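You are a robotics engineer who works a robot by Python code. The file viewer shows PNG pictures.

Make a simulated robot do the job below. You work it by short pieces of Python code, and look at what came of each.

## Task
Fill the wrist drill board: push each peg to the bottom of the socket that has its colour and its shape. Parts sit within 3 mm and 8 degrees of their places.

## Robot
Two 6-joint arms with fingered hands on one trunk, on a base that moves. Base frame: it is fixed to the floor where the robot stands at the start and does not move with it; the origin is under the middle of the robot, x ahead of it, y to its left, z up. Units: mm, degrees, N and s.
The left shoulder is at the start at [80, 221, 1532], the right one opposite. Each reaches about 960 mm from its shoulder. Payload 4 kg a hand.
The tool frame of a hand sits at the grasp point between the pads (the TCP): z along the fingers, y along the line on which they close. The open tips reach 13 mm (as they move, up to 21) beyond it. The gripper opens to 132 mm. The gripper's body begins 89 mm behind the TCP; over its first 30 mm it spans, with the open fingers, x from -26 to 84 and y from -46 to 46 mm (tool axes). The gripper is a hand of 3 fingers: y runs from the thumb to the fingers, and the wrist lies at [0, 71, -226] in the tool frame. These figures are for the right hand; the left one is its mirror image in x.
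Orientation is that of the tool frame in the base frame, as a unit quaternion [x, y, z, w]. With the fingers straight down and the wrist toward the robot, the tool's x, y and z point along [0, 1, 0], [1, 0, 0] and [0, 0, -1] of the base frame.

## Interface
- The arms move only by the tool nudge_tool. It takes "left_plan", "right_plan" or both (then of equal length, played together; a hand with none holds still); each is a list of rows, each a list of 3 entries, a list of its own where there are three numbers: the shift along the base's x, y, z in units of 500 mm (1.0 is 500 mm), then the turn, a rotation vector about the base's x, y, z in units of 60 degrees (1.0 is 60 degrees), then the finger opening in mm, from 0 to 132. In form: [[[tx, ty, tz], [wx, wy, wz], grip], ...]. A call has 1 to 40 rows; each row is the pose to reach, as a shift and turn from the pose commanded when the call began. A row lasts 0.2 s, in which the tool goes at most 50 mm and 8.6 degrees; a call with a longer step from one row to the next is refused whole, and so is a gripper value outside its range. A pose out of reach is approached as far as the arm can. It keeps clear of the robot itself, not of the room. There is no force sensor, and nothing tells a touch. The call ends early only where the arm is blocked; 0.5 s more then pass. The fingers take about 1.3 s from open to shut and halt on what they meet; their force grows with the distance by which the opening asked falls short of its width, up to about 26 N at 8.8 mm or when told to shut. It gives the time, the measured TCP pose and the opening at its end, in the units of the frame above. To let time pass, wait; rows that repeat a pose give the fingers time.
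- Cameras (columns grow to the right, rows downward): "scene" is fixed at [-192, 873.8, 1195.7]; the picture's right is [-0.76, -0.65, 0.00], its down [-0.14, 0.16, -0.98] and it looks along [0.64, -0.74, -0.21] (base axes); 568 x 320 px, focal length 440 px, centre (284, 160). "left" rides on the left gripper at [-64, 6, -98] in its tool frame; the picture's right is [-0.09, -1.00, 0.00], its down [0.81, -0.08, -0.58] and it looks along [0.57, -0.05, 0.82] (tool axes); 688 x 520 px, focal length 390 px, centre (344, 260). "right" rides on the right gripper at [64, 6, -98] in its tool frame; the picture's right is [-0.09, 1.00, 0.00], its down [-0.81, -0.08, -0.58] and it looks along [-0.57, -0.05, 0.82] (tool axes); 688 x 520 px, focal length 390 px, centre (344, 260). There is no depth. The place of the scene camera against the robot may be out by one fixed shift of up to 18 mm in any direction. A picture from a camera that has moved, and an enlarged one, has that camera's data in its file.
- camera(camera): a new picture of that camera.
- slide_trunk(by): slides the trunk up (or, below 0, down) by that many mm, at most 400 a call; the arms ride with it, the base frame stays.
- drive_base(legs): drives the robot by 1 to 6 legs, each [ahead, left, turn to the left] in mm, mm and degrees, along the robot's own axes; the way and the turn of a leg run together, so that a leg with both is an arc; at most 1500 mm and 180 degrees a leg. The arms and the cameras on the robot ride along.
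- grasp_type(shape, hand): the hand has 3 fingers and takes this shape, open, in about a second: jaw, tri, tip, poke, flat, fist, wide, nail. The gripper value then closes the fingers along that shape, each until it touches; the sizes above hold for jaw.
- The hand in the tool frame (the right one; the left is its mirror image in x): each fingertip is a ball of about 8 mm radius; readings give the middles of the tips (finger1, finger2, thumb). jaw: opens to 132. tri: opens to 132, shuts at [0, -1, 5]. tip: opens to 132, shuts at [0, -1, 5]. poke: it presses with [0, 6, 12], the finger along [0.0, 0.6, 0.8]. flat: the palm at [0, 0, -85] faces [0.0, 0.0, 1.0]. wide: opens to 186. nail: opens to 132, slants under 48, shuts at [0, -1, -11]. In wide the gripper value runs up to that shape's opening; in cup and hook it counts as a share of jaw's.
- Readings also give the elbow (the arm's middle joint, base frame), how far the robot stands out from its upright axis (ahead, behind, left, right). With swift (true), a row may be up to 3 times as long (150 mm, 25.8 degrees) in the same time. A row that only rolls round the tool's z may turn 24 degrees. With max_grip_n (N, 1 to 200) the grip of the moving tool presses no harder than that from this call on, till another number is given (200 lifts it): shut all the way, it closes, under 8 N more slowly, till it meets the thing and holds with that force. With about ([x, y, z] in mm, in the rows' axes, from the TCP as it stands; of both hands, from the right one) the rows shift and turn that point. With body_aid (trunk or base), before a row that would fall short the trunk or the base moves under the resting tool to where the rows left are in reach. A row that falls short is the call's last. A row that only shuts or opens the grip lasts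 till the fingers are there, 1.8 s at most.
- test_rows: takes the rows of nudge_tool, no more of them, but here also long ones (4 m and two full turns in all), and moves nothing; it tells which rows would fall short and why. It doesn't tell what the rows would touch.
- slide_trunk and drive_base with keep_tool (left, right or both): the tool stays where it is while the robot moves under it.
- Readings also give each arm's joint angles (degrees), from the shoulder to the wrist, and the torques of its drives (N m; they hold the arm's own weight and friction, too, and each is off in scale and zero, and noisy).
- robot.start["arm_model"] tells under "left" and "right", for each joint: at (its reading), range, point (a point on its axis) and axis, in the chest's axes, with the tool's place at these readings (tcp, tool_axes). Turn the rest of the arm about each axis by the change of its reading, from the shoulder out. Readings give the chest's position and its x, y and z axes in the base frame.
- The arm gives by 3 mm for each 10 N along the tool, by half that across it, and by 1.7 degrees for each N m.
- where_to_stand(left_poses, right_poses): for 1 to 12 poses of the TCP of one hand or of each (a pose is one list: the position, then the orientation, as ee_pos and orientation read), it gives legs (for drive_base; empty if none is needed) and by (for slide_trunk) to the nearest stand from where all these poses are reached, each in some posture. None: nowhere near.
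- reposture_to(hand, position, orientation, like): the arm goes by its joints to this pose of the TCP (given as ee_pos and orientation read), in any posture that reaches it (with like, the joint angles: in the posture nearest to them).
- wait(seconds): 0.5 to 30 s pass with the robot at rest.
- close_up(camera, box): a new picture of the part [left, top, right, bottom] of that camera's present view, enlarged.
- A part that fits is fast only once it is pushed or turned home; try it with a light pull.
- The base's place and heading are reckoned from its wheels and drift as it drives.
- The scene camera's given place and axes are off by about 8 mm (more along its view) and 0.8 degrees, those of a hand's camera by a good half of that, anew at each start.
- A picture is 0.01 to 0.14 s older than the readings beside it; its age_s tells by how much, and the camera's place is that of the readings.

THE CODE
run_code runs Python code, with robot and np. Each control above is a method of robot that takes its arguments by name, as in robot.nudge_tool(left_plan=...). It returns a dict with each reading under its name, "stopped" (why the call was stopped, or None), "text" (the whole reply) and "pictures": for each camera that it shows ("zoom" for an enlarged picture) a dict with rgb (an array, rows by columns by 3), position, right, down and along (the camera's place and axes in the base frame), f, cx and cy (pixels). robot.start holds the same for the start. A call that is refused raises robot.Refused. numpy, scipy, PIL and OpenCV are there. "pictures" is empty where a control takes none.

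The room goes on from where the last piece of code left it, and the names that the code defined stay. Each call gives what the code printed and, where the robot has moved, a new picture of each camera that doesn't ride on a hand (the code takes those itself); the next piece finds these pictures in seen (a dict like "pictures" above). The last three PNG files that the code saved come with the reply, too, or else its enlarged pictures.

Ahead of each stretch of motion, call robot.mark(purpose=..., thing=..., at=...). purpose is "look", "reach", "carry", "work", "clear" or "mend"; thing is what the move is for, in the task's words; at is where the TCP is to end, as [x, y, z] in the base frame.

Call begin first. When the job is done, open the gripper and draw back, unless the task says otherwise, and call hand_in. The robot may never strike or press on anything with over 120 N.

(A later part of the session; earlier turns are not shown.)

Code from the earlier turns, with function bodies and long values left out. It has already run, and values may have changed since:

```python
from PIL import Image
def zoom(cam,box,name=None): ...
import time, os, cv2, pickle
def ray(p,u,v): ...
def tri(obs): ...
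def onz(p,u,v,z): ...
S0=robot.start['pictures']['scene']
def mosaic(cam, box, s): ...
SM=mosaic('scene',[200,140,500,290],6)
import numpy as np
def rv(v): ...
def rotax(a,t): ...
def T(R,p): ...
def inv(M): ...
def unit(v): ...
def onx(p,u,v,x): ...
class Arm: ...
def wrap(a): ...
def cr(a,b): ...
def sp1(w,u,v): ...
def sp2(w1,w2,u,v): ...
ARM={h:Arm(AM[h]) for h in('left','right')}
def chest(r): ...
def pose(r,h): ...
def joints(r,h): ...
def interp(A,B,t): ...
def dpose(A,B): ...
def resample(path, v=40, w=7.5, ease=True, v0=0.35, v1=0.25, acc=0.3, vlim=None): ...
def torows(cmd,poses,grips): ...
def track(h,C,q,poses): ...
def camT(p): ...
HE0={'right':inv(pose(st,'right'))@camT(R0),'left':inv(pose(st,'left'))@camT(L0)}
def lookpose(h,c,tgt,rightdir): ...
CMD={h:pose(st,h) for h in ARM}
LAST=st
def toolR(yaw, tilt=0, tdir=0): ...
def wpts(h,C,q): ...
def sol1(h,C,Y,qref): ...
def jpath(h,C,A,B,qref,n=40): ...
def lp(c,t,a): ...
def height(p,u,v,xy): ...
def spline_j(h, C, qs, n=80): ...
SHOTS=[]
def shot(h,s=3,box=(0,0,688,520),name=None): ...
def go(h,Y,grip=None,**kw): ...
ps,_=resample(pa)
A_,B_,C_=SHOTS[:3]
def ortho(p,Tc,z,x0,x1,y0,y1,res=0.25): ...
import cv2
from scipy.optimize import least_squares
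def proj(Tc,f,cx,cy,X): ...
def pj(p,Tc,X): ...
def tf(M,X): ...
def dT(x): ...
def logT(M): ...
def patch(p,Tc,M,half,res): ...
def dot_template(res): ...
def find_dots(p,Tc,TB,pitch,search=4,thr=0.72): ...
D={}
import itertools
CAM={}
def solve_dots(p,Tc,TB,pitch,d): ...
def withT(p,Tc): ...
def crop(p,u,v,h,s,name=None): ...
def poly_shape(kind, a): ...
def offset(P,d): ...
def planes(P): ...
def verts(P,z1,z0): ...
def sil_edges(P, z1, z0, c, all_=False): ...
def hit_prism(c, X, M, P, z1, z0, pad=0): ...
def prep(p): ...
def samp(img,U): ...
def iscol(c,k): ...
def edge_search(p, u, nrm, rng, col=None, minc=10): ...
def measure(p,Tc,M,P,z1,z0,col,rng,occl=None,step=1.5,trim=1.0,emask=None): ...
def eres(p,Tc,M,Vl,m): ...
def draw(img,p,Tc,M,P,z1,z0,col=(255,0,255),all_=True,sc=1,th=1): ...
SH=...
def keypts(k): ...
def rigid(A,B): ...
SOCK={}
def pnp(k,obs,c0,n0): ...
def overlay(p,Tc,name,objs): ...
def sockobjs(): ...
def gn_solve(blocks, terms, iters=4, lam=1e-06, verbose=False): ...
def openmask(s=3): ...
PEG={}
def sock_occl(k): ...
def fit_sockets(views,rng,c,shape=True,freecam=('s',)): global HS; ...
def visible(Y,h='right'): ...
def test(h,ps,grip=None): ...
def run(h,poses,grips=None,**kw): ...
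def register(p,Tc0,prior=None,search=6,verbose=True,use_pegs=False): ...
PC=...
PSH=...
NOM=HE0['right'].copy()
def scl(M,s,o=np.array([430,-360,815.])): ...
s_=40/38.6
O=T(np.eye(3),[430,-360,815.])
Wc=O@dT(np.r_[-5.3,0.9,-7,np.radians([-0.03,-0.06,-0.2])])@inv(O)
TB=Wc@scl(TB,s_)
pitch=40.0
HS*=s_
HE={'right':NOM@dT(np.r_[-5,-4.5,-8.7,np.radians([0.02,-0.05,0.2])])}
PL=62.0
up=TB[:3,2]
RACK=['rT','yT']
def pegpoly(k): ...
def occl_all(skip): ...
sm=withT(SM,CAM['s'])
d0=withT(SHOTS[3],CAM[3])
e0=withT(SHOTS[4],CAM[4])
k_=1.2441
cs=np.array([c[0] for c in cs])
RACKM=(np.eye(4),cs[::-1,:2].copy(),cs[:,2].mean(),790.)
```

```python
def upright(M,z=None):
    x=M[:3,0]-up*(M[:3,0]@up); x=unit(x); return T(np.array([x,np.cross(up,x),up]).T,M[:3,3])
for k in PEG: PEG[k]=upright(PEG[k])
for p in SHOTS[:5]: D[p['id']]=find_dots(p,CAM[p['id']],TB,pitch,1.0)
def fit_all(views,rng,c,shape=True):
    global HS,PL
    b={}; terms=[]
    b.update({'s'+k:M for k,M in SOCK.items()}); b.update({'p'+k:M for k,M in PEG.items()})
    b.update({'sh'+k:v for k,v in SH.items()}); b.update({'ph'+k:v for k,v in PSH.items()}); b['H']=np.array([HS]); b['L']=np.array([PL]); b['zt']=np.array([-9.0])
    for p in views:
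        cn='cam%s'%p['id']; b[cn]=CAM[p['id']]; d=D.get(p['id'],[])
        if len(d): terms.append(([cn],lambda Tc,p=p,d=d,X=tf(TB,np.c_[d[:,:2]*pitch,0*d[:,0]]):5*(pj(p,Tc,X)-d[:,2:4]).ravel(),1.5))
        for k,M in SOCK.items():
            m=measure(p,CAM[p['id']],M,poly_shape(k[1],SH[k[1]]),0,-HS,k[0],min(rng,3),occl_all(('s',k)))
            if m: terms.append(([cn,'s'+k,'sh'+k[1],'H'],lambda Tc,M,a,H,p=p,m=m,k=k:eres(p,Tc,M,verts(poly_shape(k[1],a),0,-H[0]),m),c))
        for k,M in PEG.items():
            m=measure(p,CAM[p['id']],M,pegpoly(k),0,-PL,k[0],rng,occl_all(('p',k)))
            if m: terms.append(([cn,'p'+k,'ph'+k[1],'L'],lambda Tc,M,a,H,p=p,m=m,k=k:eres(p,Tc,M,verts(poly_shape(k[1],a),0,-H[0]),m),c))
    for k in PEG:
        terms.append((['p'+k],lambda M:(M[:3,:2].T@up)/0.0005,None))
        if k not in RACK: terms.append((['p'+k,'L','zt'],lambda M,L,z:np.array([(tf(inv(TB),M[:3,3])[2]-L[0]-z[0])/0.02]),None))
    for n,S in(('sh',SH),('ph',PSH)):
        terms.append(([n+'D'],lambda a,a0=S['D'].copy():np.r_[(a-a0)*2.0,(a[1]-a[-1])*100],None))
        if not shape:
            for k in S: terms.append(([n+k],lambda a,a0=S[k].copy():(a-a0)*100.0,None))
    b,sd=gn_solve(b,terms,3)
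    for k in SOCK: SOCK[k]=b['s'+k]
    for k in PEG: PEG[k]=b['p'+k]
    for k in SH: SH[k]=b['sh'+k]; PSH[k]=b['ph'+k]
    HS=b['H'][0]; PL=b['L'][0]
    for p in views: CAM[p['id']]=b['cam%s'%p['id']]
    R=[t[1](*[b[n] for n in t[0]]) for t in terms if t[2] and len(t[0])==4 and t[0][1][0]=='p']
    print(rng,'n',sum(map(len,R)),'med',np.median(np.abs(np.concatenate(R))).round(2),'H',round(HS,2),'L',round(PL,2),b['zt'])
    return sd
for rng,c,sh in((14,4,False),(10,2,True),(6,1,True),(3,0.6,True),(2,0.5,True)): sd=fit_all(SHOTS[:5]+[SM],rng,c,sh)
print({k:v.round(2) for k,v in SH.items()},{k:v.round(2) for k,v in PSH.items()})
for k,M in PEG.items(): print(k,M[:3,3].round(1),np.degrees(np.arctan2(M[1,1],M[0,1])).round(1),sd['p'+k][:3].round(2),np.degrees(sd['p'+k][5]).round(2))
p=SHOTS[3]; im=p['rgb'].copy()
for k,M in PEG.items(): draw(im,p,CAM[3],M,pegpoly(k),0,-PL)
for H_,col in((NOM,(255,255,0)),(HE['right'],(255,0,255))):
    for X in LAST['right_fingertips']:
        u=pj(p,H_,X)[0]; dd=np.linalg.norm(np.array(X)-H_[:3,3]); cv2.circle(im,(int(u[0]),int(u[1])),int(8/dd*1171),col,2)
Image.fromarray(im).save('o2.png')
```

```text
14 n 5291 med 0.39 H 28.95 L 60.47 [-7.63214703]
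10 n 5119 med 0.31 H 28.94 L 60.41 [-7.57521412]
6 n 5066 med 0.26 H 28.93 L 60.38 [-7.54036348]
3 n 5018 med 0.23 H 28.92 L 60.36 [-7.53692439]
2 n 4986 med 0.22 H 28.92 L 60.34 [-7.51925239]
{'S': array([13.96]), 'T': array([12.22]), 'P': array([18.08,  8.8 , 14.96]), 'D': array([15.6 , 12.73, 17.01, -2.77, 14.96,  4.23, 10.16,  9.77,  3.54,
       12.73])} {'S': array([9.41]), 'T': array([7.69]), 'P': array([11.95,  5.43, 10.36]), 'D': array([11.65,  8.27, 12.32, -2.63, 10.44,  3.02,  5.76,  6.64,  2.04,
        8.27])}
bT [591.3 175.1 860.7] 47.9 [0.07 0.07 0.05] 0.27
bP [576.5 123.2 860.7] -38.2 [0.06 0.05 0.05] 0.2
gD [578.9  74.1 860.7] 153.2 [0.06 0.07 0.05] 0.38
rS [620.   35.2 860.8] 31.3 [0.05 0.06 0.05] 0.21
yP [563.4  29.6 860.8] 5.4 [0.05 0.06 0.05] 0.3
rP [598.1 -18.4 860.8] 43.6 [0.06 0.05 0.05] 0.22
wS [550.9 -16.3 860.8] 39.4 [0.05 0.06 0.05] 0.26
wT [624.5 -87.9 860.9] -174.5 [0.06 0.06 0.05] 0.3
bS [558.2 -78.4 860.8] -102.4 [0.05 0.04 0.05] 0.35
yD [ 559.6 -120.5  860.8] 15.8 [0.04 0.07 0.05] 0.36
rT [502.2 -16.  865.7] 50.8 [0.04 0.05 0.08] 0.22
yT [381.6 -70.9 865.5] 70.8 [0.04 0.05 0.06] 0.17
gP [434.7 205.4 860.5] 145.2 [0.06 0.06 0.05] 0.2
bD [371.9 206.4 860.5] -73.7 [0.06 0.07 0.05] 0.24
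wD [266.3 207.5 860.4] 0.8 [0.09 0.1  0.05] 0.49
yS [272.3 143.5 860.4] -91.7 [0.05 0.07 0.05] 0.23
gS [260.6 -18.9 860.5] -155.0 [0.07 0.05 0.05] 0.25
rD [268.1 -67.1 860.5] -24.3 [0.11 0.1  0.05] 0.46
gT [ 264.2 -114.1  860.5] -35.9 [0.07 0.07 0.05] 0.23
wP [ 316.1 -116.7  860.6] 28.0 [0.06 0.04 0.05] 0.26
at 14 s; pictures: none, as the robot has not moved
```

View /workdir/runs/start0/o2.png

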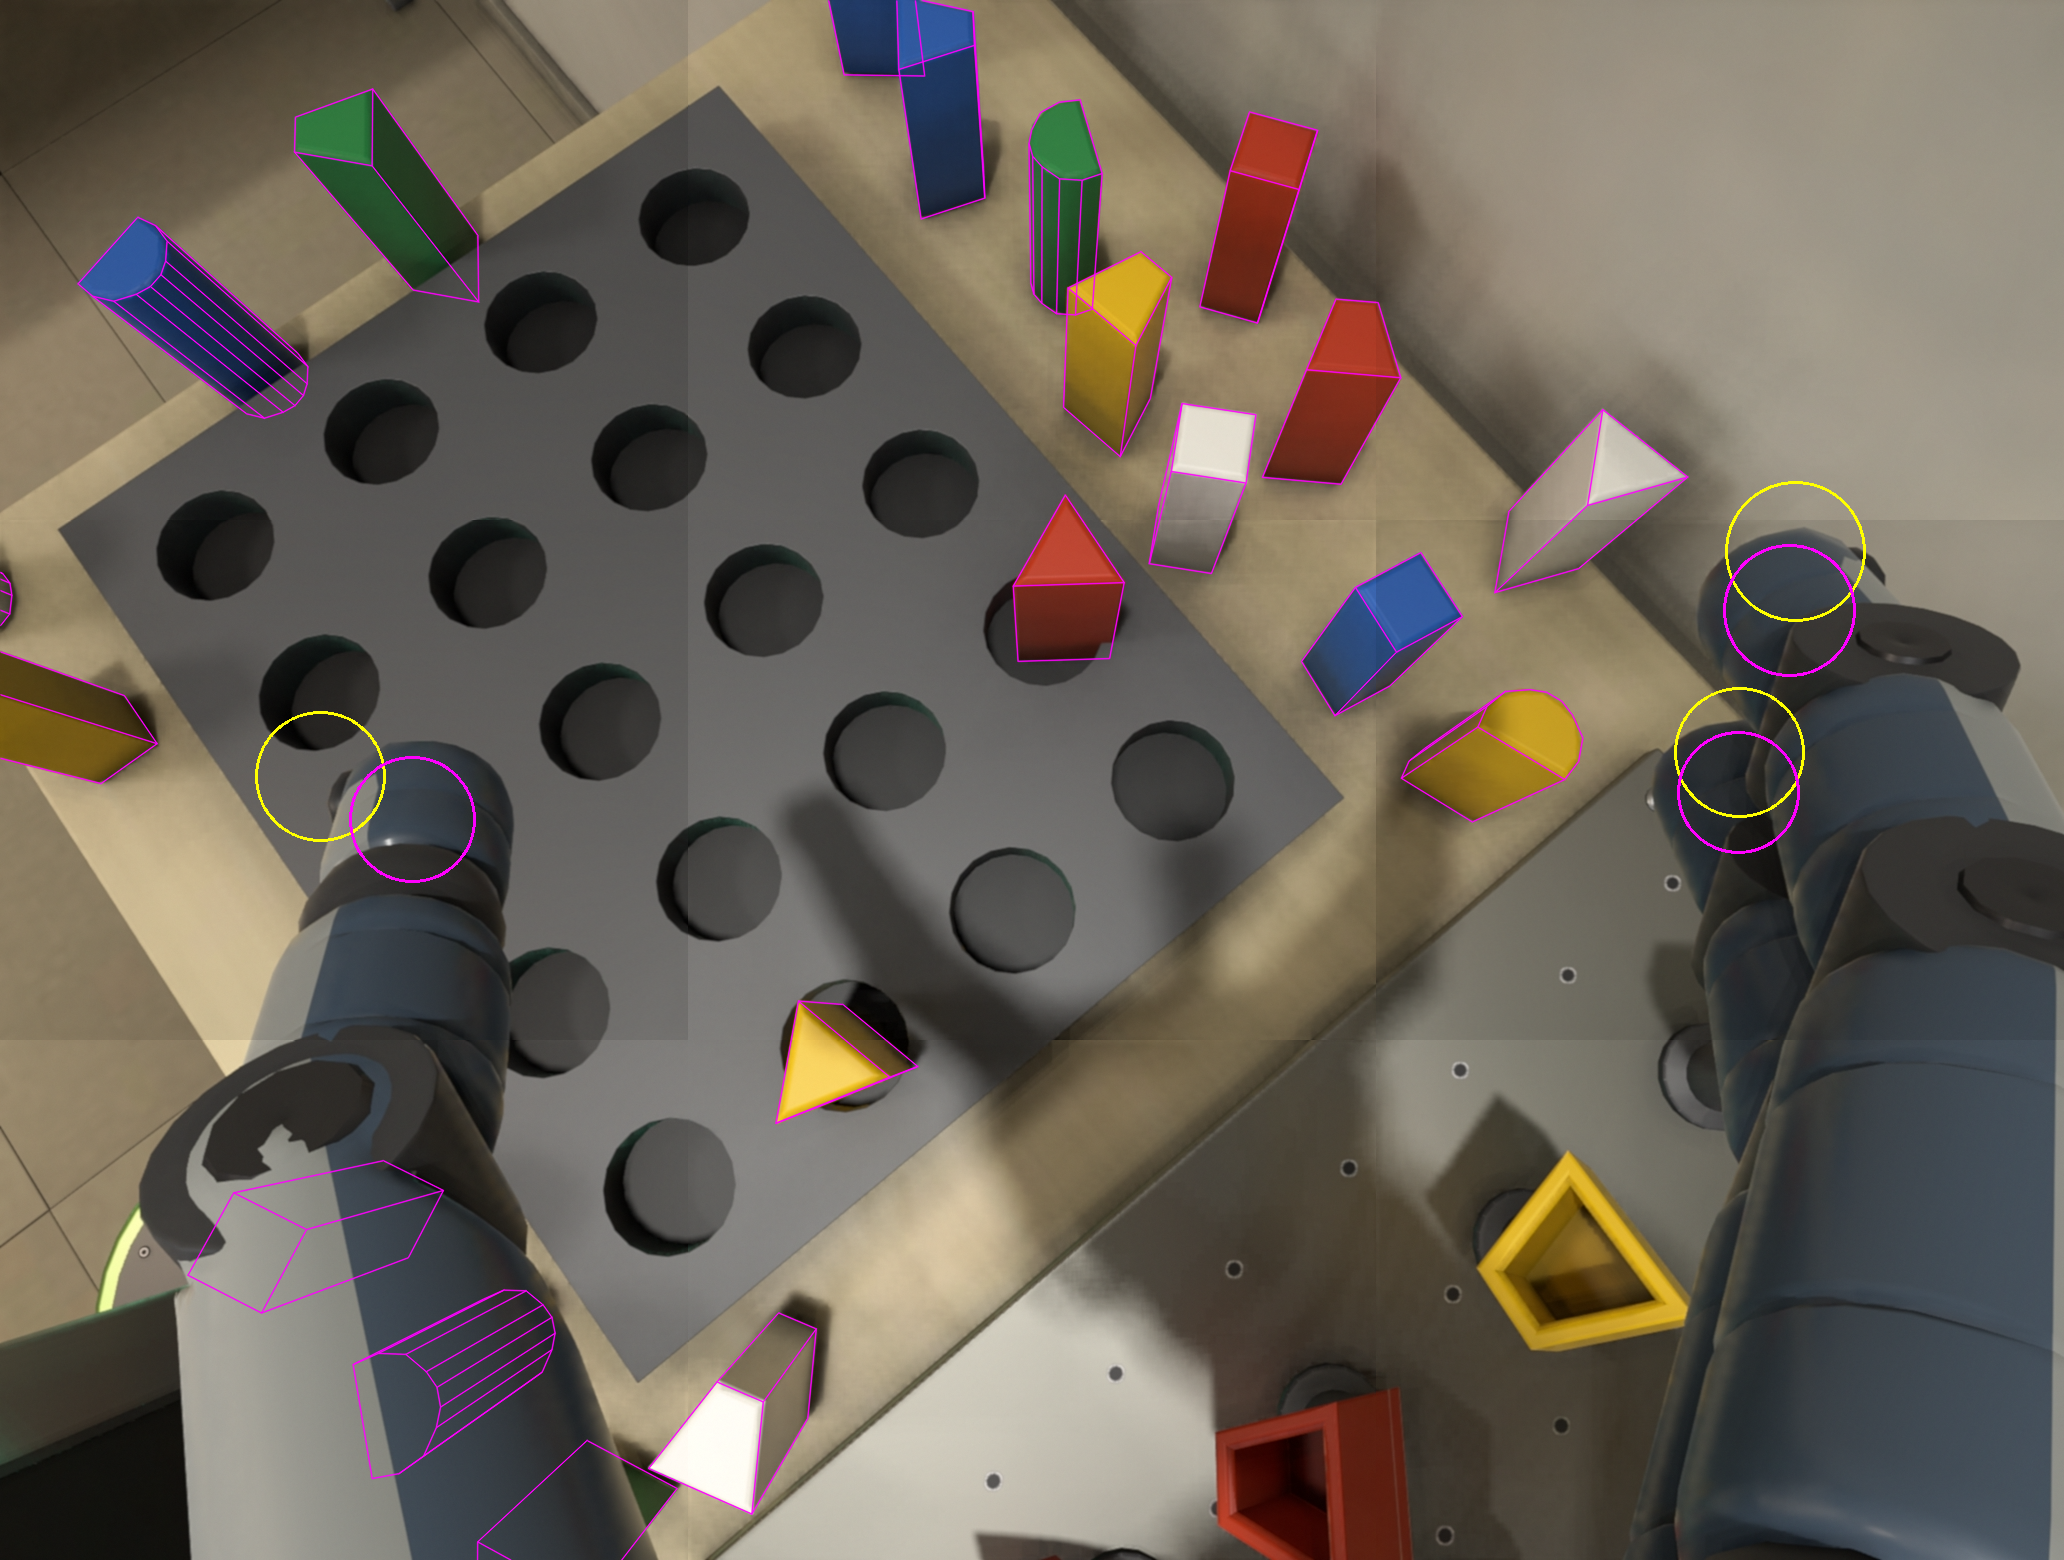

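```python
import re
pickle.dump(dict(SOCK=SOCK,PEG=PEG,SH=SH,PSH=PSH,HS=HS,PL=PL,TB=TB,HE=HE,CAM=CAM),open('model0.pkl','wb'))
C=chest(LAST); qn=sol1('right',C,CMD['right'],joints(LAST,'right'))
def testq(h,qs):
    ps=[C@ARM[h].fk(q) for q in qs]
    r=robot.test_rows(**{h+'_plan':torows(CMD[h],ps,[40]*len(ps))}); return r['text']
t=time.time()
for q4 in(120,85):
  for q1 in(-60,-30,0,20,40,70):
    qa=np.radians([q1,5,q4,10,-70,68]); qs=[qn+(qa-qn)*u for u in np.linspace(0,1,11)[1:]]
    q2s=np.arange(2,-58,-3); qs+=[np.radians([q1,a,q4,10,-70,68]) for a in q2s]
    tx=testq('right',qs); m=re.search(r'row (\d+)',tx)
    if m: i=int(m.group(1))-1; print(q4,q1,np.degrees(qs[i][1]).round(),wpts('right',C,qs[i])[[2,4]].round().tolist(),tx[:150].replace('\n',' | '))
    else: print(q4,q1,'free')
print(time.time()-t)
```

```text
120 -60 free
120 -30 free
120 0 free
120 20 -25.0 [[-37.0, -177.0, 1176.0], [286.0, -295.0, 1168.0]] right hand would fall short: row 20, 21, 22, 23, 24, 25, 26, 27, 28, 29, 30 (row 20: the arm would meet the robot's body; short by 24.0 mm and 2.0 deg
120 40 -25.0 [[-15.0, -140.0, 1176.0], [248.0, -361.0, 1168.0]] right hand would fall short: row 20, 21, 22, 23, 24, 25, 26, 27, 28, 29, 30 (row 20: the arm would meet the robot's body; short by 13.0 mm and 1.0 deg
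120 70 -46.0 [[-4.0, 9.0, 1243.0], [105.0, -290.0, 1113.0]] right hand would fall short: row 27, 28, 29, 30 (row 27: the arm would meet the robot's body; short by 19.0 mm and 2.0 degrees; another posture of the
85 -60 free
85 -30 free
85 0 free
85 20 -25.0 [[-37.0, -177.0, 1176.0], [224.0, -272.0, 972.0]] right hand would fall short: row 20, 21, 22, 23, 24, 25, 26, 27, 28, 29, 30 (row 20: the arm would meet the robot's body; short by 30.0 mm and 2.0 deg
85 40 -25.0 [[-15.0, -140.0, 1176.0], [197.0, -318.0, 972.0]] right hand would fall short: row 20, 21, 22, 23, 24, 25, 26, 27, 28, 29, 30 (row 20: the arm would meet the robot's body; short by 18.0 mm and 1.0 deg
85 70 -49.0 [[-9.0, 23.0, 1256.0], [50.0, -137.0, 958.0]] right hand would fall short: row 28, 29, 30 (row 28: the arm would meet the robot's body; short by 37.0 mm and 3.0 degrees; no clear posture reaches t
5.062558650970459
at 14 s; pictures: scene
```

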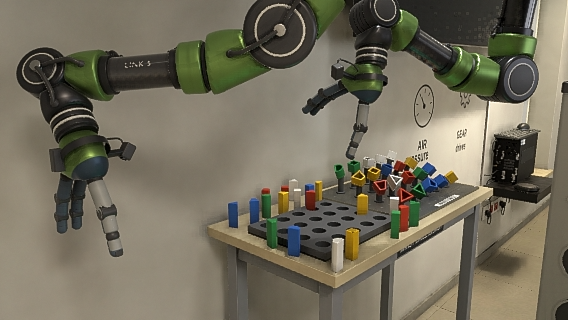

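```python
HL=mosaic('scene',[0,30,170,270],4); HR=mosaic('scene',[280,0,450,240],4)
Image.fromarray(np.hstack([HL['rgb'],HR['rgb']])).save('h.png')
```

```text
at 14 s; pictures: h.png
```

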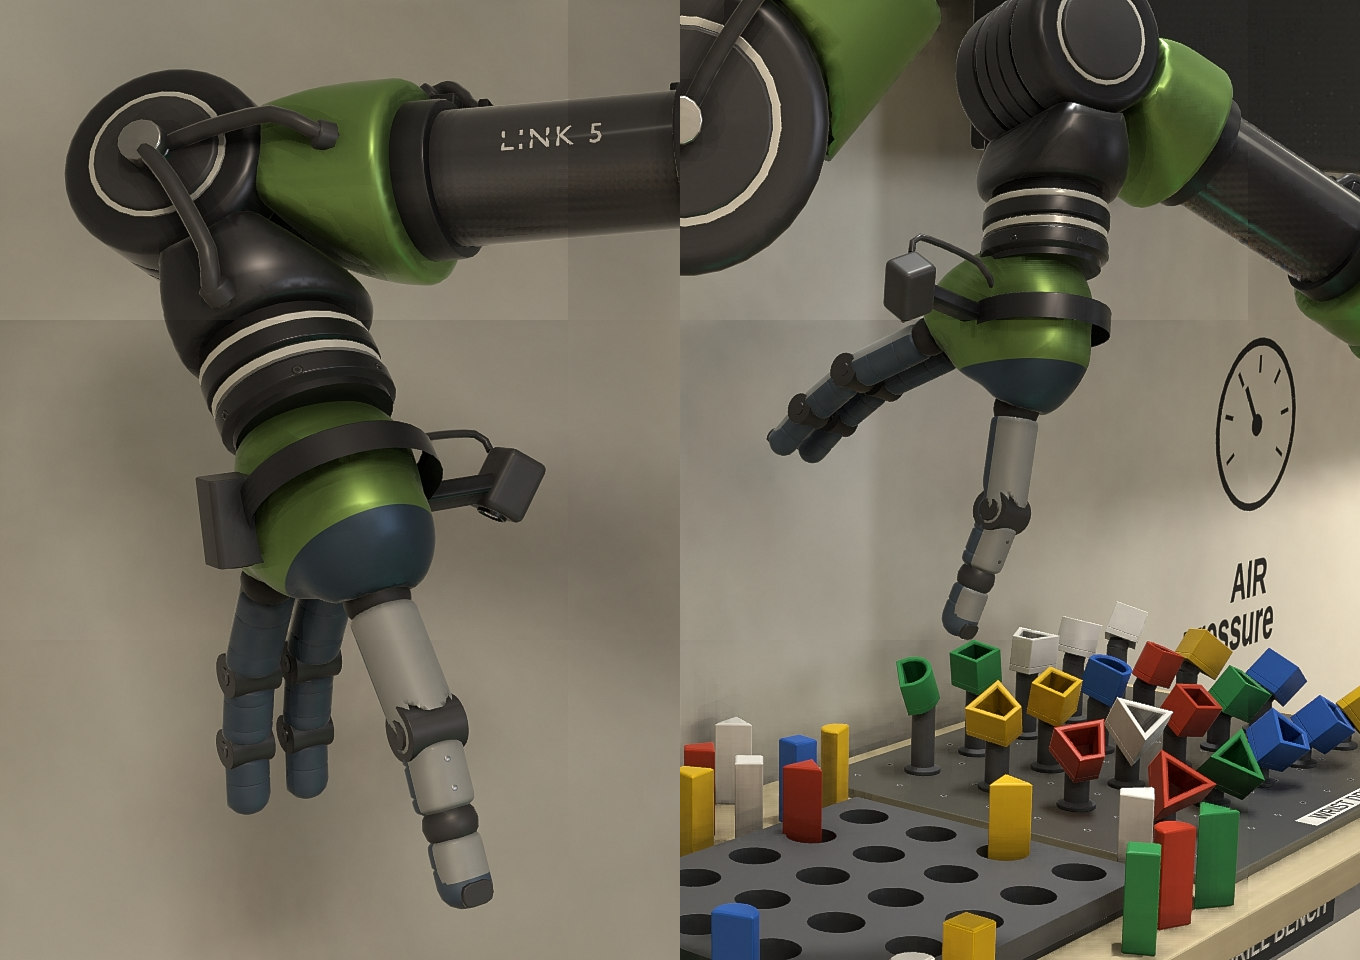

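```python
DEPTH=25.0; GD=14.0  # TCP this far under the peg's top
WN=-unit(np.r_[TB[:2,0],0]); WP=np.array([627.2,-814.9,766])
def hand_spheres(h,o):
    a=o/2+8; m=1 if h=='right' else -1; S=[]
    for x,s in((12,1),(-12,1),(0,-1)):
        S+=[(x,s*a,5,9),(x,s*(a+1),-6,9.5),(x,s*(a+2),-17,10.5),(x,s*(a+2+max(a+6,34))/2,-31,11),(x,s*max(a+6,34),-45,13),(x,s*(30+max(a+6,34))/2,-65,12),(x,s*30,-85,13)]
    S+=[(0,0,-112,44),(m*72,4,-103,20),(m*50,4,-108,12),(0,20,-160,40),(0,42,-190,45),(0,71,-226,68)]
    return np.array(S,float)
def finger_y(kind,rev):
    # ball centres' y (peg frame turned so that +y faces the fingers)
    P=poly_shape(kind,PSH[kind])*(-1 if rev else 1)
    def dist(pt):
        E=np.roll(P,-1,0)-P; t=np.clip(((pt-P)*E).sum(1)/(E*E).sum(1),0,1); return np.linalg.norm(P+E*t[:,None]-pt,axis=1).min()
    ys=np.arange(30,0,-0.05); yf=next(y for y in ys if dist(np.array([12,y]))<=8); yt=next(y for y in ys if dist(np.array([0,-y]))<=8)
    return yf,-yt
FY={(k,r):finger_y(k,r) for k in 'STPD' for r in(0,1)}; print({k:np.round(v,1) for k,v in FY.items()})
def grasp_local(kind,ang,tilt=0,gd=None):
    # tool pose in the peg's frame; ang: turn about the peg axis (0: fingers on the +y side)
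    per={'S':90,'T':120,'P':360,'D':360}[kind]; rev=int(ang%per!=0); yf,yt=FY[kind,rev]
    R=np.array([[-1,0,0],[0,1,0],[0,0,-1.]])
    G=T(rv([0,0,np.radians(ang)]),[0,0,0])@T(R,[0,(yf+yt)/2+0.5,-(GD if gd is None else gd)-5])@T(rv([0,np.radians(tilt),0]),[0,0,0])@T(np.eye(3),[0,0,-5])
    return G,rev,yf-yt-16
ANG={'S':[0,90,180,270],'T':[0,120,240,60,180,300],'P':[0,180],'D':[0,180]}
def inserted(k,ang=0): return SOCK[k]@T(rv([0,0,np.radians(ang)]),[0,0,PL-DEPTH])
SYM={'S':[0,90,180,270],'T':[0,120,240],'P':[0],'D':[0]}
def wallclear(h,X,o):
    S=hand_spheres(h,o); return ((tf(X,S[:,:3])-WP)@WN-S[:,3]).min()
def elbow_clear(h,q):
    P=ARM[h].fk(q,True)[1]; out=1e9
    for pt in(P[2],P[4],(P[2]+P[4])/2):
        out=min(out,np.hypot(max(pt[0]+73,0),max(abs(pt[1])-110,0)))
    return out
print('pick options (wall clearance with tilt 0)')
for k in PEG:
    s=''
    for a in ANG[k[1]]:
        G,rev,w=grasp_local(k[1],a); X=PEG[k]@G; s+=' %d%s: yaw %d R%d L%d |'%(a,'r' if rev else '',np.degrees(np.arctan2(X[1,1],X[0,1])),wallclear('right',X,w+12),wallclear('left',X,w+12))
    print(k,s)
print('socket options')
for k in SOCK:
    s=''
    for a in ANG[k[1]]:
        G,rev,w=grasp_local(k[1],a); X=inserted(k)@G; s+=' %d%s: yaw %d R%d L%d |'%(a,'r' if rev else '',np.degrees(np.arctan2(X[1,1],X[0,1])),wallclear('right',X,w+12),wallclear('left',X,w+12))
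    print(k,s)
```

```text
{('S', 0): array([ 16.9, -17.4]), ('S', 1): array([ 16.9, -17.4]), ('T', 0): array([ 10.5, -15.6]), ('T', 1): array([ 15.6, -23.3]), ('P', 0): array([ 14.9, -18.3]), ('P', 1): array([ 18.3, -18.3]), ('D', 0): array([ 11.9, -16.2]), ('D', 1): array([ 16.2, -16.2])}
pick options (wall clearance with tilt 0)
bT  0: yaw 47 R-42 L-42 | 120: yaw 167 R21 L21 | 240: yaw -72 R-21 L-21 | 60r: yaw 107 R24 L-17 | 180r: yaw -132 R-4 L23 | 300r: yaw -12 R-64 L-64 |
bP  0: yaw -38 R-41 L-41 | 180r: yaw 141 R39 L23 |
gD  0: yaw 153 R33 L30 | 180r: yaw -26 R-54 L-54 |
rS  0: yaw 31 R-91 L-91 | 90: yaw 121 R-7 L-41 | 180: yaw -148 R-19 L-7 | 270: yaw -58 R-70 L-70 |
yP  0: yaw 5 R-44 L-44 | 180r: yaw -174 R46 L46 |
rP  0: yaw 43 R-60 L-60 | 180r: yaw -136 R-11 L12 |
wS  0: yaw 39 R-17 L-17 | 90: yaw 129 R59 L32 | 180: yaw -140 R39 L59 | 270: yaw -50 R-11 L-11 |
wT  0: yaw -174 R-21 L-21 | 120: yaw -54 R-82 L-82 | 240: yaw 65 R-66 L-66 | 60r: yaw -114 R-58 L-17 | 180r: yaw 5 R-107 L-107 | 300r: yaw 125 R-18 L-49 |
bS  0: yaw -102 R4 L39 | 90: yaw -12 R-43 L-43 | 180: yaw 77 R13 L2 | 270: yaw 167 R47 L47 |
yD  0: yaw 15 R-42 L-42 | 180r: yaw -164 R46 L46 |
rT  0: yaw 50 R42 L42 | 120: yaw 170 R103 L103 | 240: yaw -69 R57 L57 | 60r: yaw 110 R106 L66 | 180r: yaw -129 R75 L106 | 300r: yaw -9 R17 L17 |
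yT  0: yaw 70 R182 L181 | 120: yaw -169 R222 L222 | 240: yaw -49 R156 L156 | 60r: yaw 130 R224 L198 | 180r: yaw -109 R182 L223 | 300r: yaw 10 R136 L136 |
gP  0: yaw 145 R182 L170 | 180r: yaw -34 R99 L99 |
bD  0: yaw -73 R200 L200 | 180r: yaw 106 R244 L203 |
wD  0: yaw 0 R258 L258 | 180r: yaw -179 R349 L349 |
yS  0: yaw -91 R295 L319 | 90: yaw -1 R248 L248 | 180: yaw 88 R319 L295 | 270: yaw 178 R340 L340 |
gS  0: yaw -154 R344 L349 | 90: yaw -64 R293 L293 | 180: yaw 25 R262 L262 | 270: yaw 115 R349 L311 |
rD  0: yaw -24 R252 L252 | 180r: yaw 155 R340 L340 |
gT  0: yaw -35 R261 L261 | 120: yaw 84 R314 L294 | 240: yaw -155 R336 L340 | 60r: yaw 24 R258 L258 | 180r: yaw 144 R339 L327 | 300r: yaw -95 R294 L323 |
wP  0: yaw 27 R206 L206 | 180r: yaw -152 R282 L291 |
socket options
bD  0: yaw -88 R124 L158 | 180r: yaw 91 R160 L125 |
bP  0: yaw -125 R315 L315 | 180r: yaw 54 R308 L308 |
bS  0: yaw 80 R313 L313 | 90: yaw 151 R308 L308 | 180: yaw -99 R319 L319 | 270: yaw -28 R306 L306 |
bT  0: yaw -6 R229 L229 | 120: yaw 125 R233 L233 | 240: yaw -112 R222 L240 | 60r: yaw 67 R230 L222 | 180r: yaw 173 R221 L221 | 300r: yaw -54 R225 L225 |
gD  0: yaw -145 R45 L63 | 180r: yaw 34 R-5 L-5 |
gP  0: yaw -23 R227 L227 | 180r: yaw 156 R227 L227 |
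gS  0: yaw -8 R-17 L-17 | 90: yaw 79 R42 L18 | 180: yaw 171 R58 L58 | 270: yaw -100 R19 L62 |
gT  0: yaw -169 R309 L309 | 120: yaw -68 R311 L311 | 240: yaw 63 R310 L310 | 60r: yaw -116 R313 L313 | 180r: yaw 10 R308 L308 | 300r: yaw 111 R316 L316 |
rD  0: yaw -11 R112 L112 | 180r: yaw 168 R148 L148 |
rS  0: yaw 73 R233 L233 | 90: yaw 158 R230 L230 | 180: yaw -106 R235 L243 | 270: yaw -21 R226 L226 |
wD  0: yaw 136 R66 L44 | 180r: yaw -43 R0 L0 |
wP  0: yaw 94 R60 L19 | 180r: yaw -85 R18 L45 |
wS  0: yaw -159 R60 L61 | 90: yaw -61 R18 L18 | 180: yaw 20 R-11 L-11 | 270: yaw 118 R66 L27 |
wT  0: yaw 9 R233 L233 | 120: yaw 119 R239 L239 | 240: yaw -116 R237 L239 | 60r: yaw 63 R230 L230 | 180r: yaw -170 R223 L223 | 300r: yaw -60 R229 L229 |
yP  0: yaw 175 R146 L146 | 180r: yaw -4 R105 L105 |
yS  0: yaw -88 R122 L157 | 90: yaw 6 R111 L111 | 180: yaw 91 R160 L122 | 270: yaw -173 R148 L148 |
yT  0: yaw -20 R106 L106 | 120: yaw 107 R162 L121 | 240: yaw -141 R136 L155 | 60r: yaw 38 R128 L128 | 180r: yaw 159 R141 L141 | 300r: yaw -72 R120 L151 |
yD  0: yaw -48 R304 L304 | 180r: yaw 131 R307 L307 |
rT  0: yaw -10 R305 L305 | 120: yaw 85 R312 L312 | 240: yaw -137 R307 L307 | 60r: yaw 42 R302 L302 | 180r: yaw 169 R303 L303 | 300r: yaw -94 R313 L313 |
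rP  0: yaw 145 R231 L231 | 180r: yaw -34 R223 L223 |
at 14 s; pictures: none, as the robot has not moved
```

```python
C00=T(np.eye(3),[2.5,1.0,1531.0])
def chestat(xb,yb,dz,hd=0): return T(rv([0,0,np.radians(hd)]),[xb,yb,dz])@C00
def feas(h,Ci,poses,m=4):
    q=None; best=1e9
    for X in poses:
        s=[a for a in ARM[h].ik(Ci@X,m) if a[4]<-0.2 and a[2]>np.radians(22)]
        if not s or (q is not None and np.abs(s[0]-q).max()>1.0): return None
        q=s[0]
        if elbow_clear(h,q)<88: return None
        best=min(best,ARM[h].marg(q))
        if X is poses[0]: q_=q
    return q_,best
def shift(X,v): Y=X.copy(); Y[:3,3]+=v; return Y
def options(k,h,Ci,tilts=(0,),wmin=8):
    out=[]
    for tl in tilts:
        for rev in((0,) if k[1]=='S' else (0,1)):
            pk=[];ins=[]
            for a in ANG[k[1]]:
                G,r_,w=grasp_local(k[1],a,tl)
                if r_!=rev: continue
                X=PEG[k]@G
                if wallclear(h,X,w+10)>=wmin-(7 if k=='wT' else 0):
                    f=feas(h,Ci,[X,shift(X,up*50)])
                    if f: pk.append((a,)+f)
            if not pk: continue
            for a in ANG[k[1]]:
                G,r_,w=grasp_local(k[1],a,tl)
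                if r_!=rev: continue
                X=inserted(k)@G
                if wallclear(h,X,w+10)>=wmin:
                    f=feas(h,Ci,[X,shift(X,SOCK[k][:3,2]*45)])
                    if f: ins.append((a,)+f)
            for a in pk:
                for b in ins: out.append(dict(k=k,h=h,tilt=tl,rev=rev,ap=a[0],ai=b[0],qp=a[1],qi=b[1],m=min(a[2],b[2])))
    return out
TILTS={k:(0,) for k in PEG}; TILTS.update(rS=(0,10,-10),rP=(0,10,-10),wT=(15,-15,25,-25))
t=time.time(); RES={}
for xb in(0,-70,-140):
  for yb in(50,-50,-150,-250,-350):
    for dz in(50,-30,-110):
      Ci=inv(chestat(xb,yb,dz))
      for h in ARM:
        RES[xb,yb,dz,h]={k:options(k,h,Ci,TILTS[k]) for k in PEG}
print(time.time()-t)
L_=[]
for (xb,yb,dz,h),v in RES.items():
    if h=='right':
        l=RES[xb,yb,dz,'left']; L_.append((sum(bool(v[k] or l[k]) for k in v),sum(bool(v[k]) for k in v),xb,yb,dz,[k for k in v if not v[k]],[k for k in v if not(v[k] or l[k])]))
for x in sorted(L_,reverse=True)[:20]: print(x)
print({k:sum(bool(v[k]) for kk,v in RES.items() if kk[3]=='right') for k in PEG}); print({k:sum(bool(v[k]) for kk,v in RES.items() if kk[3]=='left') for k in PEG})
```

```text
11.662145614624023
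(16, 13, -70, 50, -110, ['bT', 'bP', 'yP', 'rP', 'bD', 'wD', 'wP'], ['bT', 'bD', 'wD', 'wP'])
(16, 12, 0, 50, -110, ['bT', 'bP', 'yP', 'rP', 'yD', 'bD', 'wD', 'wP'], ['bT', 'yD', 'wD', 'wP'])
(15, 13, 0, 50, -30, ['bT', 'bP', 'yP', 'rP', 'bD', 'wD', 'wP'], ['bT', 'bP', 'bD', 'wD', 'wP'])
(15, 12, 0, -50, -110, ['bT', 'bP', 'yP', 'rP', 'yD', 'bD', 'wD', 'wP'], ['bT', 'yP', 'yD', 'wD', 'wP'])
(15, 11, 0, -50, -30, ['bT', 'bP', 'gD', 'rS', 'yP', 'rP', 'yD', 'gP', 'wP'], ['bT', 'rS', 'yD', 'gP', 'wP'])
(15, 5, 0, -350, -30, ['bT', 'bP', 'gD', 'rS', 'yP', 'rP', 'wS', 'wT', 'bS', 'yD', 'rT', 'gP', 'bD', 'wD', 'yS'], ['rS', 'yP', 'rT', 'bD', 'wD'])
(14, 11, 0, -150, -110, ['bT', 'bP', 'gD', 'rS', 'yP', 'rP', 'gP', 'wD', 'wP'], ['bT', 'rS', 'yP', 'gP', 'wD', 'wP'])
(14, 10, 0, -150, -30, ['bT', 'bP', 'gD', 'rS', 'yP', 'rP', 'wS', 'gP', 'bD', 'wD'], ['bT', 'rS', 'yP', 'wS', 'gP', 'wD'])
(14, 10, -70, -50, -30, ['bT', 'bP', 'gD', 'rS', 'yP', 'rP', 'yD', 'gP', 'wD', 'wP'], ['bT', 'rS', 'yD', 'gP', 'wD', 'wP'])
(14, 9, -70, -150, -30, ['bT', 'bP', 'gD', 'rS', 'yP', 'rP', 'wS', 'wT', 'gP', 'bD', 'wD'], ['bT', 'rS', 'yP', 'wS', 'gP', 'wD'])
(14, 8, 0, -150, 50, ['bT', 'bP', 'gD', 'rS', 'yP', 'rP', 'wS', 'wT', 'bS', 'gP', 'bD', 'wD'], ['bT', 'rS', 'wS', 'bS', 'gP', 'wD'])
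(14, 8, 0, -250, -110, ['bT', 'bP', 'gD', 'rS', 'yP', 'rP', 'wS', 'yD', 'gP', 'bD', 'wD', 'rD'], ['rS', 'yP', 'wS', 'gP', 'bD', 'wD'])
(14, 6, -70, -250, -110, ['bT', 'bP', 'gD', 'rS', 'yP', 'rP', 'wS', 'wT', 'bS', 'yD', 'gP', 'bD', 'wD', 'rD'], ['rS', 'yP', 'wS', 'gP', 'bD', 'wD'])
(14, 5, 0, -350, -110, ['bT', 'bP', 'gD', 'rS', 'yP', 'rP', 'wS', 'wT', 'bS', 'yD', 'rT', 'gP', 'bD', 'wD', 'yS'], ['rS', 'yP', 'rT', 'gP', 'bD', 'wD'])
(14, 5, -70, -350, -110, ['bT', 'bP', 'gD', 'rS', 'yP', 'rP', 'wS', 'wT', 'bS', 'yD', 'rT', 'gP', 'bD', 'wD', 'yS'], ['rS', 'yP', 'wS', 'rT', 'bD', 'wD'])
(14, 4, -70, -250, -30, ['bT', 'bP', 'gD', 'rS', 'yP', 'rP', 'wS', 'wT', 'bS', 'yD', 'rT', 'gP', 'bD', 'wD', 'yS', 'rD'], ['bT', 'rS', 'yP', 'wS', 'yD', 'wD'])
(13, 10, -70, -50, -110, ['bT', 'bP', 'gD', 'rS', 'yP', 'rP', 'yD', 'gP', 'wD', 'wP'], ['bT', 'rS', 'yP', 'yD', 'gP', 'wD', 'wP'])
(13, 10, -140, -50, -110, ['bT', 'bP', 'gD', 'rS', 'yP', 'rP', 'yD', 'gP', 'wD', 'wP'], ['bT', 'rS', 'yP', 'yD', 'gP', 'wD', 'wP'])
(13, 9, 0, -50, 50, ['bT', 'bP', 'gD', 'rS', 'yP', 'rP', 'yD', 'gP', 'bD', 'wD', 'wP'], ['bT', 'rS', 'yD', 'gP', 'bD', 'wD', 'wP'])
(13, 6, 0, -250, -30, ['bT', 'bP', 'gD', 'rS', 'yP', 'rP', 'wS', 'wT', 'bS', 'rT', 'gP', 'bD', 'wD', 'rD'], ['bT', 'rS', 'yP', 'wS', 'gP', 'bD', 'wD'])
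{'bT': 0, 'bP': 0, 'gD': 4, 'rS': 4, 'yP': 0, 'rP': 0, 'wS': 10, 'wT': 16, 'bS': 18, 'yD': 11, 'rT': 24, 'yT': 37, 'gP': 4, 'bD': 10, 'wD': 2, 'yS': 28, 'gS': 39, 'rD': 30, 'gT': 45, 'wP': 24}
{'bT': 5, 'bP': 23, 'gD': 24, 'rS': 0, 'yP': 14, 'rP': 27, 'wS': 2, 'wT': 22, 'bS': 20, 'yD': 8, 'rT': 37, 'yT': 4, 'gP': 7, 'bD': 20, 'wD': 0, 'yS': 37, 'gS': 28, 'rD': 9, 'gT': 43, 'wP': 2}
at 14 s; pictures: none, as the robot has not moved
```

```python
print(tri([(S0 if False else sm,44,519),(e0,1445*k_,37*k_)])[0])
LEGS=np.array([[285,190],[257,-585]])
t=time.time(); RES={}
for xb in(-140,-70,0,60,120):
  for yb in range(200,-451,-50):
    if np.linalg.norm(LEGS-[xb,yb],axis=1).min()<335: continue
    for dz in(45,-15,-75,-135,-200):
      Ci=inv(chestat(xb,yb,dz))
      RES[xb,yb,dz]={k:options(k,'right',Ci,TILTS[k])+options(k,'left',Ci,TILTS[k]) for k in PEG}
print(time.time()-t,len(RES))
keys=list(PEG); st_=list(RES)
def mask(s,f=lambda o:True): return sum(1<<i for i,k in enumerate(keys) if any(f(o) for o in RES[s][k]))
MS={s:mask(s) for s in st_}; FULL=(1<<20)-1
print(sorted([(bin(m).count('1'),s,[k for i,k in enumerate(keys) if not m>>i&1]) for s,m in MS.items()],reverse=True)[:10])
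pairs=[(np.hypot(a[0]-b[0],a[1]-b[1])+abs(a[2]-b[2]),a,b) for a,b in itertools.combinations(st_,2) if MS[a]|MS[b]==FULL]
print(len(pairs)); print(sorted(pairs)[:30])
print({k:(sum(any(o['h']=='right' for o in RES[s][k]) for s in st_),sum(any(o['h']=='left' for o in RES[s][k]) for s in st_)) for k in keys})
```

```text
[649.15897095 215.65538957 798.51417389]
68.45712637901306 220
[(17, (60, -100, -15), ['bT', 'rS', 'gP']), (16, (120, -200, 45), ['bT', 'rS', 'yP', 'gP']), (16, (120, -250, 45), ['bT', 'rS', 'yP', 'bD']), (16, (120, -250, -15), ['rS', 'yP', 'yD', 'bD']), (16, (60, -100, -75), ['bT', 'yP', 'gP', 'wP']), (16, (60, -250, 45), ['bT', 'rS', 'yP', 'wS']), (16, (0, 0, -15), ['bT', 'yD', 'gP', 'wP']), (16, (0, 0, -75), ['bT', 'yD', 'wD', 'wP']), (16, (-70, 50, -75), ['bT', 'bD', 'wD', 'wP']), (16, (-70, 50, -135), ['bT', 'bD', 'wD', 'wP'])]
4
[(np.float64(305.9411708155671), (0, 0, -15), (60, -300, -15)), (np.float64(350.0), (0, 0, -15), (0, -350, -15)), (np.float64(410.0), (0, 0, -15), (0, -350, -75)), (np.float64(416.9313659514949), (-70, -350, -75), (0, 0, -15))]
{'bT': (8, 43), 'bP': (15, 136), 'gD': (49, 141), 'rS': (31, 0), 'yP': (1, 39), 'rP': (0, 86), 'wS': (75, 20), 'wT': (107, 139), 'bS': (90, 105), 'yD': (47, 43), 'rT': (140, 178), 'yT': (171, 45), 'gP': (16, 26), 'bD': (41, 63), 'wD': (14, 7), 'yS': (144, 146), 'gS': (178, 125), 'rD': (117, 53), 'gT': (199, 184), 'wP': (98, 21)}
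at 14 s; pictures: none, as the robot has not moved
```

```python
def prism_dist(X,M,P,z1,z0):
    Y=tf(inv(M),X); E=np.roll(P,-1,0)-P; d=Y[:,None,:2]-P[None]; t=np.clip((d*E).sum(2)/(E*E).sum(1),0,1)
    dd=np.linalg.norm(d-t[...,None]*E,axis=2).min(1); N,c=planes(P); ins=(Y[:,:2]@N.T-c).max(1)<0; dd=np.where(ins,-dd,dd)
    dz=np.maximum(Y[:,2]-z1,z0-Y[:,2])
    return np.where((dd>0)&(dz>0),np.hypot(dd,dz),np.maximum(dd,dz))
def nb_clear(h,X,o,k):
    S=hand_spheres(h,o); W=tf(X,S[:,:3]); out={}
    for j,M in PEG.items():
        if j!=k:
            d=(prism_dist(W,M,pegpoly(j),0,-PL)-S[:,3]).min()
            if d<5: out[j]=round(d,1)
    for j,M in SOCK.items():
        d=(prism_dist(W,M,poly_shape(j[1],SH[j[1]]),0,-HS)-S[:,3]).min()
        if d<5: out['s'+j]=round(d,1)
    return out
def show(stand,ks=None):
    Ci=inv(chestat(*stand)); print('STAND',stand)
    for k in ks or PEG:
        os_=options(k,'right',Ci,TILTS[k])+options(k,'left',Ci,TILTS[k])
        os_.sort(key=lambda o:(o['rev']*(k[1]=='T')*200+abs(o['tilt'])*5+np.degrees(abs(o['qp'][5]-o['qi'][5]))-min(o['m'],12)*5))
        s=''
        for o in os_[:3]:
            G,_,w=grasp_local(k[1],o['ap'],o['tilt'])
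            s+=' | %s%s t%d %d>%d m%d q7 %d>%d %s'%(o['h'][0].upper(),' rev' if o['rev'] else '',o['tilt'],o['ap'],o['ai'],o['m'],np.degrees(o['qp'][5]),np.degrees(o['qi'][5]),{a:float(b) for a,b in nb_clear(o['h'],PEG[k]@G,w+11,k).items()} or '')
        print(k,len(os_),s)
show((0,0,0))
miss=[k for k in PEG if not(options(k,'right',inv(chestat(0,0,0)),TILTS[k])+options(k,'left',inv(chestat(0,0,0)),TILTS[k]))]; print(miss)
good=[]
for xb in(-40,0,30,60,90):
    for yb in range(-200,-451,-25):
        Ci=inv(chestat(xb,yb,0)); ms=[max([o['m'] for o in options(k,'right',Ci,TILTS[k])+options(k,'left',Ci,TILTS[k])]+[0]) for k in miss]
        if min(ms)>0: print(xb,yb,np.round(ms))
```

```text
STAND (0, 0, 0)
bT 0 
bP 1  | L rev t0 180>180 m24 q7 135>120 
gD 2  | R t0 0>0 m19 q7 -92>150  | L t0 0>0 m7 q7 161>-83 
rS 0 
yP 1  | L rev t0 180>180 m17 q7 -135>15 
rP 2  | L rev t0 180>180 m23 q7 -82>9 {'wS': 2.0} | L rev t10 180>180 m24 q7 -83>21 {'wS': -2.0}
wS 2  | R t0 90>270 m17 q7 -86>-153 {'yP': 1.5, 'rT': 3.4} | R t0 180>270 m16 q7 152>-153 {'rT': 4.4}
wT 4  | R rev t-15 300>60 m16 q7 -82>-9  | R rev t-25 300>60 m14 q7 -77>4  | R rev t-15 300>300 m18 q7 -82>57 
bS 4  | R t0 270>0 m26 q7 -133>-137  | R t0 180>270 m4 q7 -48>-58 {'yD': -2.7} | R t0 180>0 m11 q7 -48>-137 {'yD': -2.7}
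yD 0 
rT 14  | R t0 240>0 m19 q7 79>72  | L t0 0>0 m17 q7 67>33  | L t0 0>240 m17 q7 67>-14 
yT 6  | R t0 120>120 m16 q7 -152>-148  | R rev t0 60>60 m18 q7 -87>-92  | R rev t0 180>180 m35 q7 114>132 
gP 0 
bD 1  | R t0 0>0 m9 q7 107>51 
wD 1  | R t0 0>0 m7 q7 55>-163 
yS 12  | L t0 180>180 m28 q7 82>106  | R t0 270>180 m24 q7 -97>-69  | L t0 180>90 m24 q7 82>38 
gS 9  | R t0 90>270 m22 q7 90>87 {'rD': -1.7} | L t0 0>180 m23 q7 -83>-111  | R t0 0>180 m5 q7 -136>-164 
rD 1  | R rev t0 180>180 m33 q7 -90>128 
gT 17  | L t0 120>240 m29 q7 126>115  | L t0 240>0 m16 q7 -80>-38  | L t0 120>120 m20 q7 126>33 
wP 0 
['bT', 'rS', 'yD', 'gP', 'wP']
at 14 s; pictures: none, as the robot has not moved
```

```python
def bestm(k,stand):
    Ci=inv(chestat(*stand)); return max([o['m'] for o in options(k,'right',Ci,TILTS[k])+options(k,'left',Ci,TILTS[k])]+[0])
for dz in(-10,-20,-30,-45,-60):
    ms={k:bestm(k,(0,0,dz)) for k in PEG}; miss=[k for k in PEG if ms[k]<5]; print(dz,{k:int(v) for k,v in ms.items() if v<12})
    for xb in(-40,0,30,60,90):
        for yb in range(-225,-451,-25):
            m=[]
            for k in miss:
                m.append(bestm(k,(xb,yb,dz)))
                if m[-1]==0: break
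            if min(m)>0: print('   ',xb,yb,dict(zip(miss,np.round(m).tolist())))
```

```text
-10 {'bT': 0, 'yD': 0, 'gP': 0, 'bD': 7, 'wD': 7, 'wP': 0}
    -40 -325 {'bT': 25.0, 'yD': 18.0, 'gP': 14.0, 'wP': 28.0}
    0 -325 {'bT': 22.0, 'yD': 18.0, 'gP': 13.0, 'wP': 27.0}
    0 -350 {'bT': 19.0, 'yD': 14.0, 'gP': 16.0, 'wP': 29.0}
    0 -375 {'bT': 17.0, 'yD': 10.0, 'gP': 18.0, 'wP': 31.0}
    0 -400 {'bT': 14.0, 'yD': 5.0, 'gP': 21.0, 'wP': 33.0}
    30 -275 {'bT': 25.0, 'yD': 5.0, 'gP': 9.0, 'wP': 22.0}
    30 -300 {'bT': 22.0, 'yD': 7.0, 'gP': 11.0, 'wP': 24.0}
    30 -325 {'bT': 19.0, 'yD': 14.0, 'gP': 13.0, 'wP': 26.0}
    30 -350 {'bT': 16.0, 'yD': 14.0, 'gP': 15.0, 'wP': 28.0}
    30 -375 {'bT': 13.0, 'yD': 9.0, 'gP': 18.0, 'wP': 31.0}
    30 -400 {'bT': 11.0, 'yD': 5.0, 'gP': 20.0, 'wP': 33.0}
    60 -275 {'bT': 23.0, 'yD': 4.0, 'gP': 9.0, 'wP': 22.0}
    60 -300 {'bT': 19.0, 'yD': 6.0, 'gP': 11.0, 'wP': 24.0}
    60 -325 {'bT': 16.0, 'yD': 11.0, 'gP': 13.0, 'wP': 26.0}
    60 -350 {'bT': 13.0, 'yD': 11.0, 'gP': 16.0, 'wP': 28.0}
    60 -375 {'bT': 11.0, 'yD': 9.0, 'gP': 18.0, 'wP': 31.0}
    90 -300 {'bT': 20.0, 'yD': 5.0, 'gP': 12.0, 'wP': 24.0}
    90 -325 {'bT': 17.0, 'yD': 8.0, 'gP': 14.0, 'wP': 27.0}
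    90 -350 {'bT': 15.0, 'yD': 7.0, 'gP': 16.0, 'wP': 28.0}
    90 -375 {'bT': 14.0, 'yD': 7.0, 'gP': 18.0, 'wP': 28.0}
-20 {'bT': 0, 'rS': 11, 'yD': 0, 'bD': 6, 'wD': 6, 'wP': 0}
    -40 -325 {'bT': 25.0, 'yD': 17.0, 'wP': 27.0}
    -40 -350 {'bT': 22.0, 'yD': 14.0, 'wP': 29.0}
    0 -325 {'bT': 21.0, 'yD': 17.0, 'wP': 26.0}
    0 -350 {'bT': 18.0, 'yD': 13.0, 'wP': 28.0}
    0 -375 {'bT': 16.0, 'yD': 9.0, 'wP': 30.0}
    0 -400 {'bT': 14.0, 'yD': 5.0, 'wP': 32.0}
    30 -300 {'bT': 21.0, 'yD': 6.0, 'wP': 23.0}
    30 -325 {'bT': 18.0, 'yD': 14.0, 'wP': 25.0}
    30 -350 {'bT': 15.0, 'yD': 13.0, 'wP': 27.0}
    30 -375 {'bT': 13.0, 'yD': 9.0, 'wP': 29.0}
    30 -400 {'bT': 10.0, 'yD': 4.0, 'wP': 31.0}
    60 -300 {'bT': 18.0, 'yD': 5.0, 'wP': 23.0}
    60 -325 {'bT': 15.0, 'yD': 11.0, 'wP': 25.0}
    60 -350 {'bT': 12.0, 'yD': 11.0, 'wP': 27.0}
    60 -375 {'bT': 10.0, 'yD': 9.0, 'wP': 29.0}
    90 -325 {'bT': 16.0, 'yD': 8.0, 'wP': 25.0}
    90 -350 {'bT': 14.0, 'yD': 7.0, 'wP': 27.0}
    90 -375 {'bT': 12.0, 'yD': 7.0, 'wP': 28.0}
-30 {'bT': 0, 'rS': 10, 'yD': 0, 'wD': 5, 'wP': 0}
    -40 -300 {'bT': 27.0, 'yD': 21.0, 'wP': 23.0}
    -40 -325 {'bT': 24.0, 'yD': 17.0, 'wP': 25.0}
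    -40 -350 {'bT': 22.0, 'yD': 13.0, 'wP': 27.0}
    0 -300 {'bT': 23.0, 'yD': 18.0, 'wP': 22.0}
    0 -325 {'bT': 20.0, 'yD': 17.0, 'wP': 24.0}
    0 -350 {'bT': 18.0, 'yD': 13.0, 'wP': 26.0}
    0 -375 {'bT': 15.0, 'yD': 9.0, 'wP': 28.0}
    0 -400 {'bT': 13.0, 'yD': 5.0, 'wP': 30.0}
    30 -300 {'bT': 20.0, 'yD': 15.0, 'wP': 22.0}
    30 -325 {'bT': 17.0, 'yD': 14.0, 'wP': 24.0}
    30 -350 {'bT': 15.0, 'yD': 13.0, 'wP': 26.0}
    30 -375 {'bT': 12.0, 'yD': 8.0, 'wP': 28.0}
    30 -400 {'bT': 10.0, 'yD': 4.0, 'wP': 30.0}
    60 -300 {'bT': 18.0, 'yD': 11.0, 'wP': 21.0}
    60 -325 {'bT': 15.0, 'yD': 11.0, 'wP': 24.0}
    60 -350 {'bT': 12.0, 'yD': 11.0, 'wP': 26.0}
    60 -375 {'bT': 9.0, 'yD': 8.0, 'wP': 28.0}
    90 -300 {'bT': 16.0, 'yD': 8.0, 'wP': 22.0}
    90 -325 {'bT': 14.0, 'yD': 8.0, 'wP': 24.0}
    90 -350 {'bT': 12.0, 'yD': 7.0, 'wP': 26.0}
    90 -375 {'bT': 11.0, 'yD': 7.0, 'wP': 28.0}
-45 {'bT': 0, 'rS': 8, 'yP': 11, 'yD': 0, 'wD': 0, 'wP': 0}
-60 {'bT': 0, 'rS': 7, 'yP': 9, 'yD': 0, 'wD': 0, 'wP': 0}
at 14 s; pictures: none, as the robot has not moved
```

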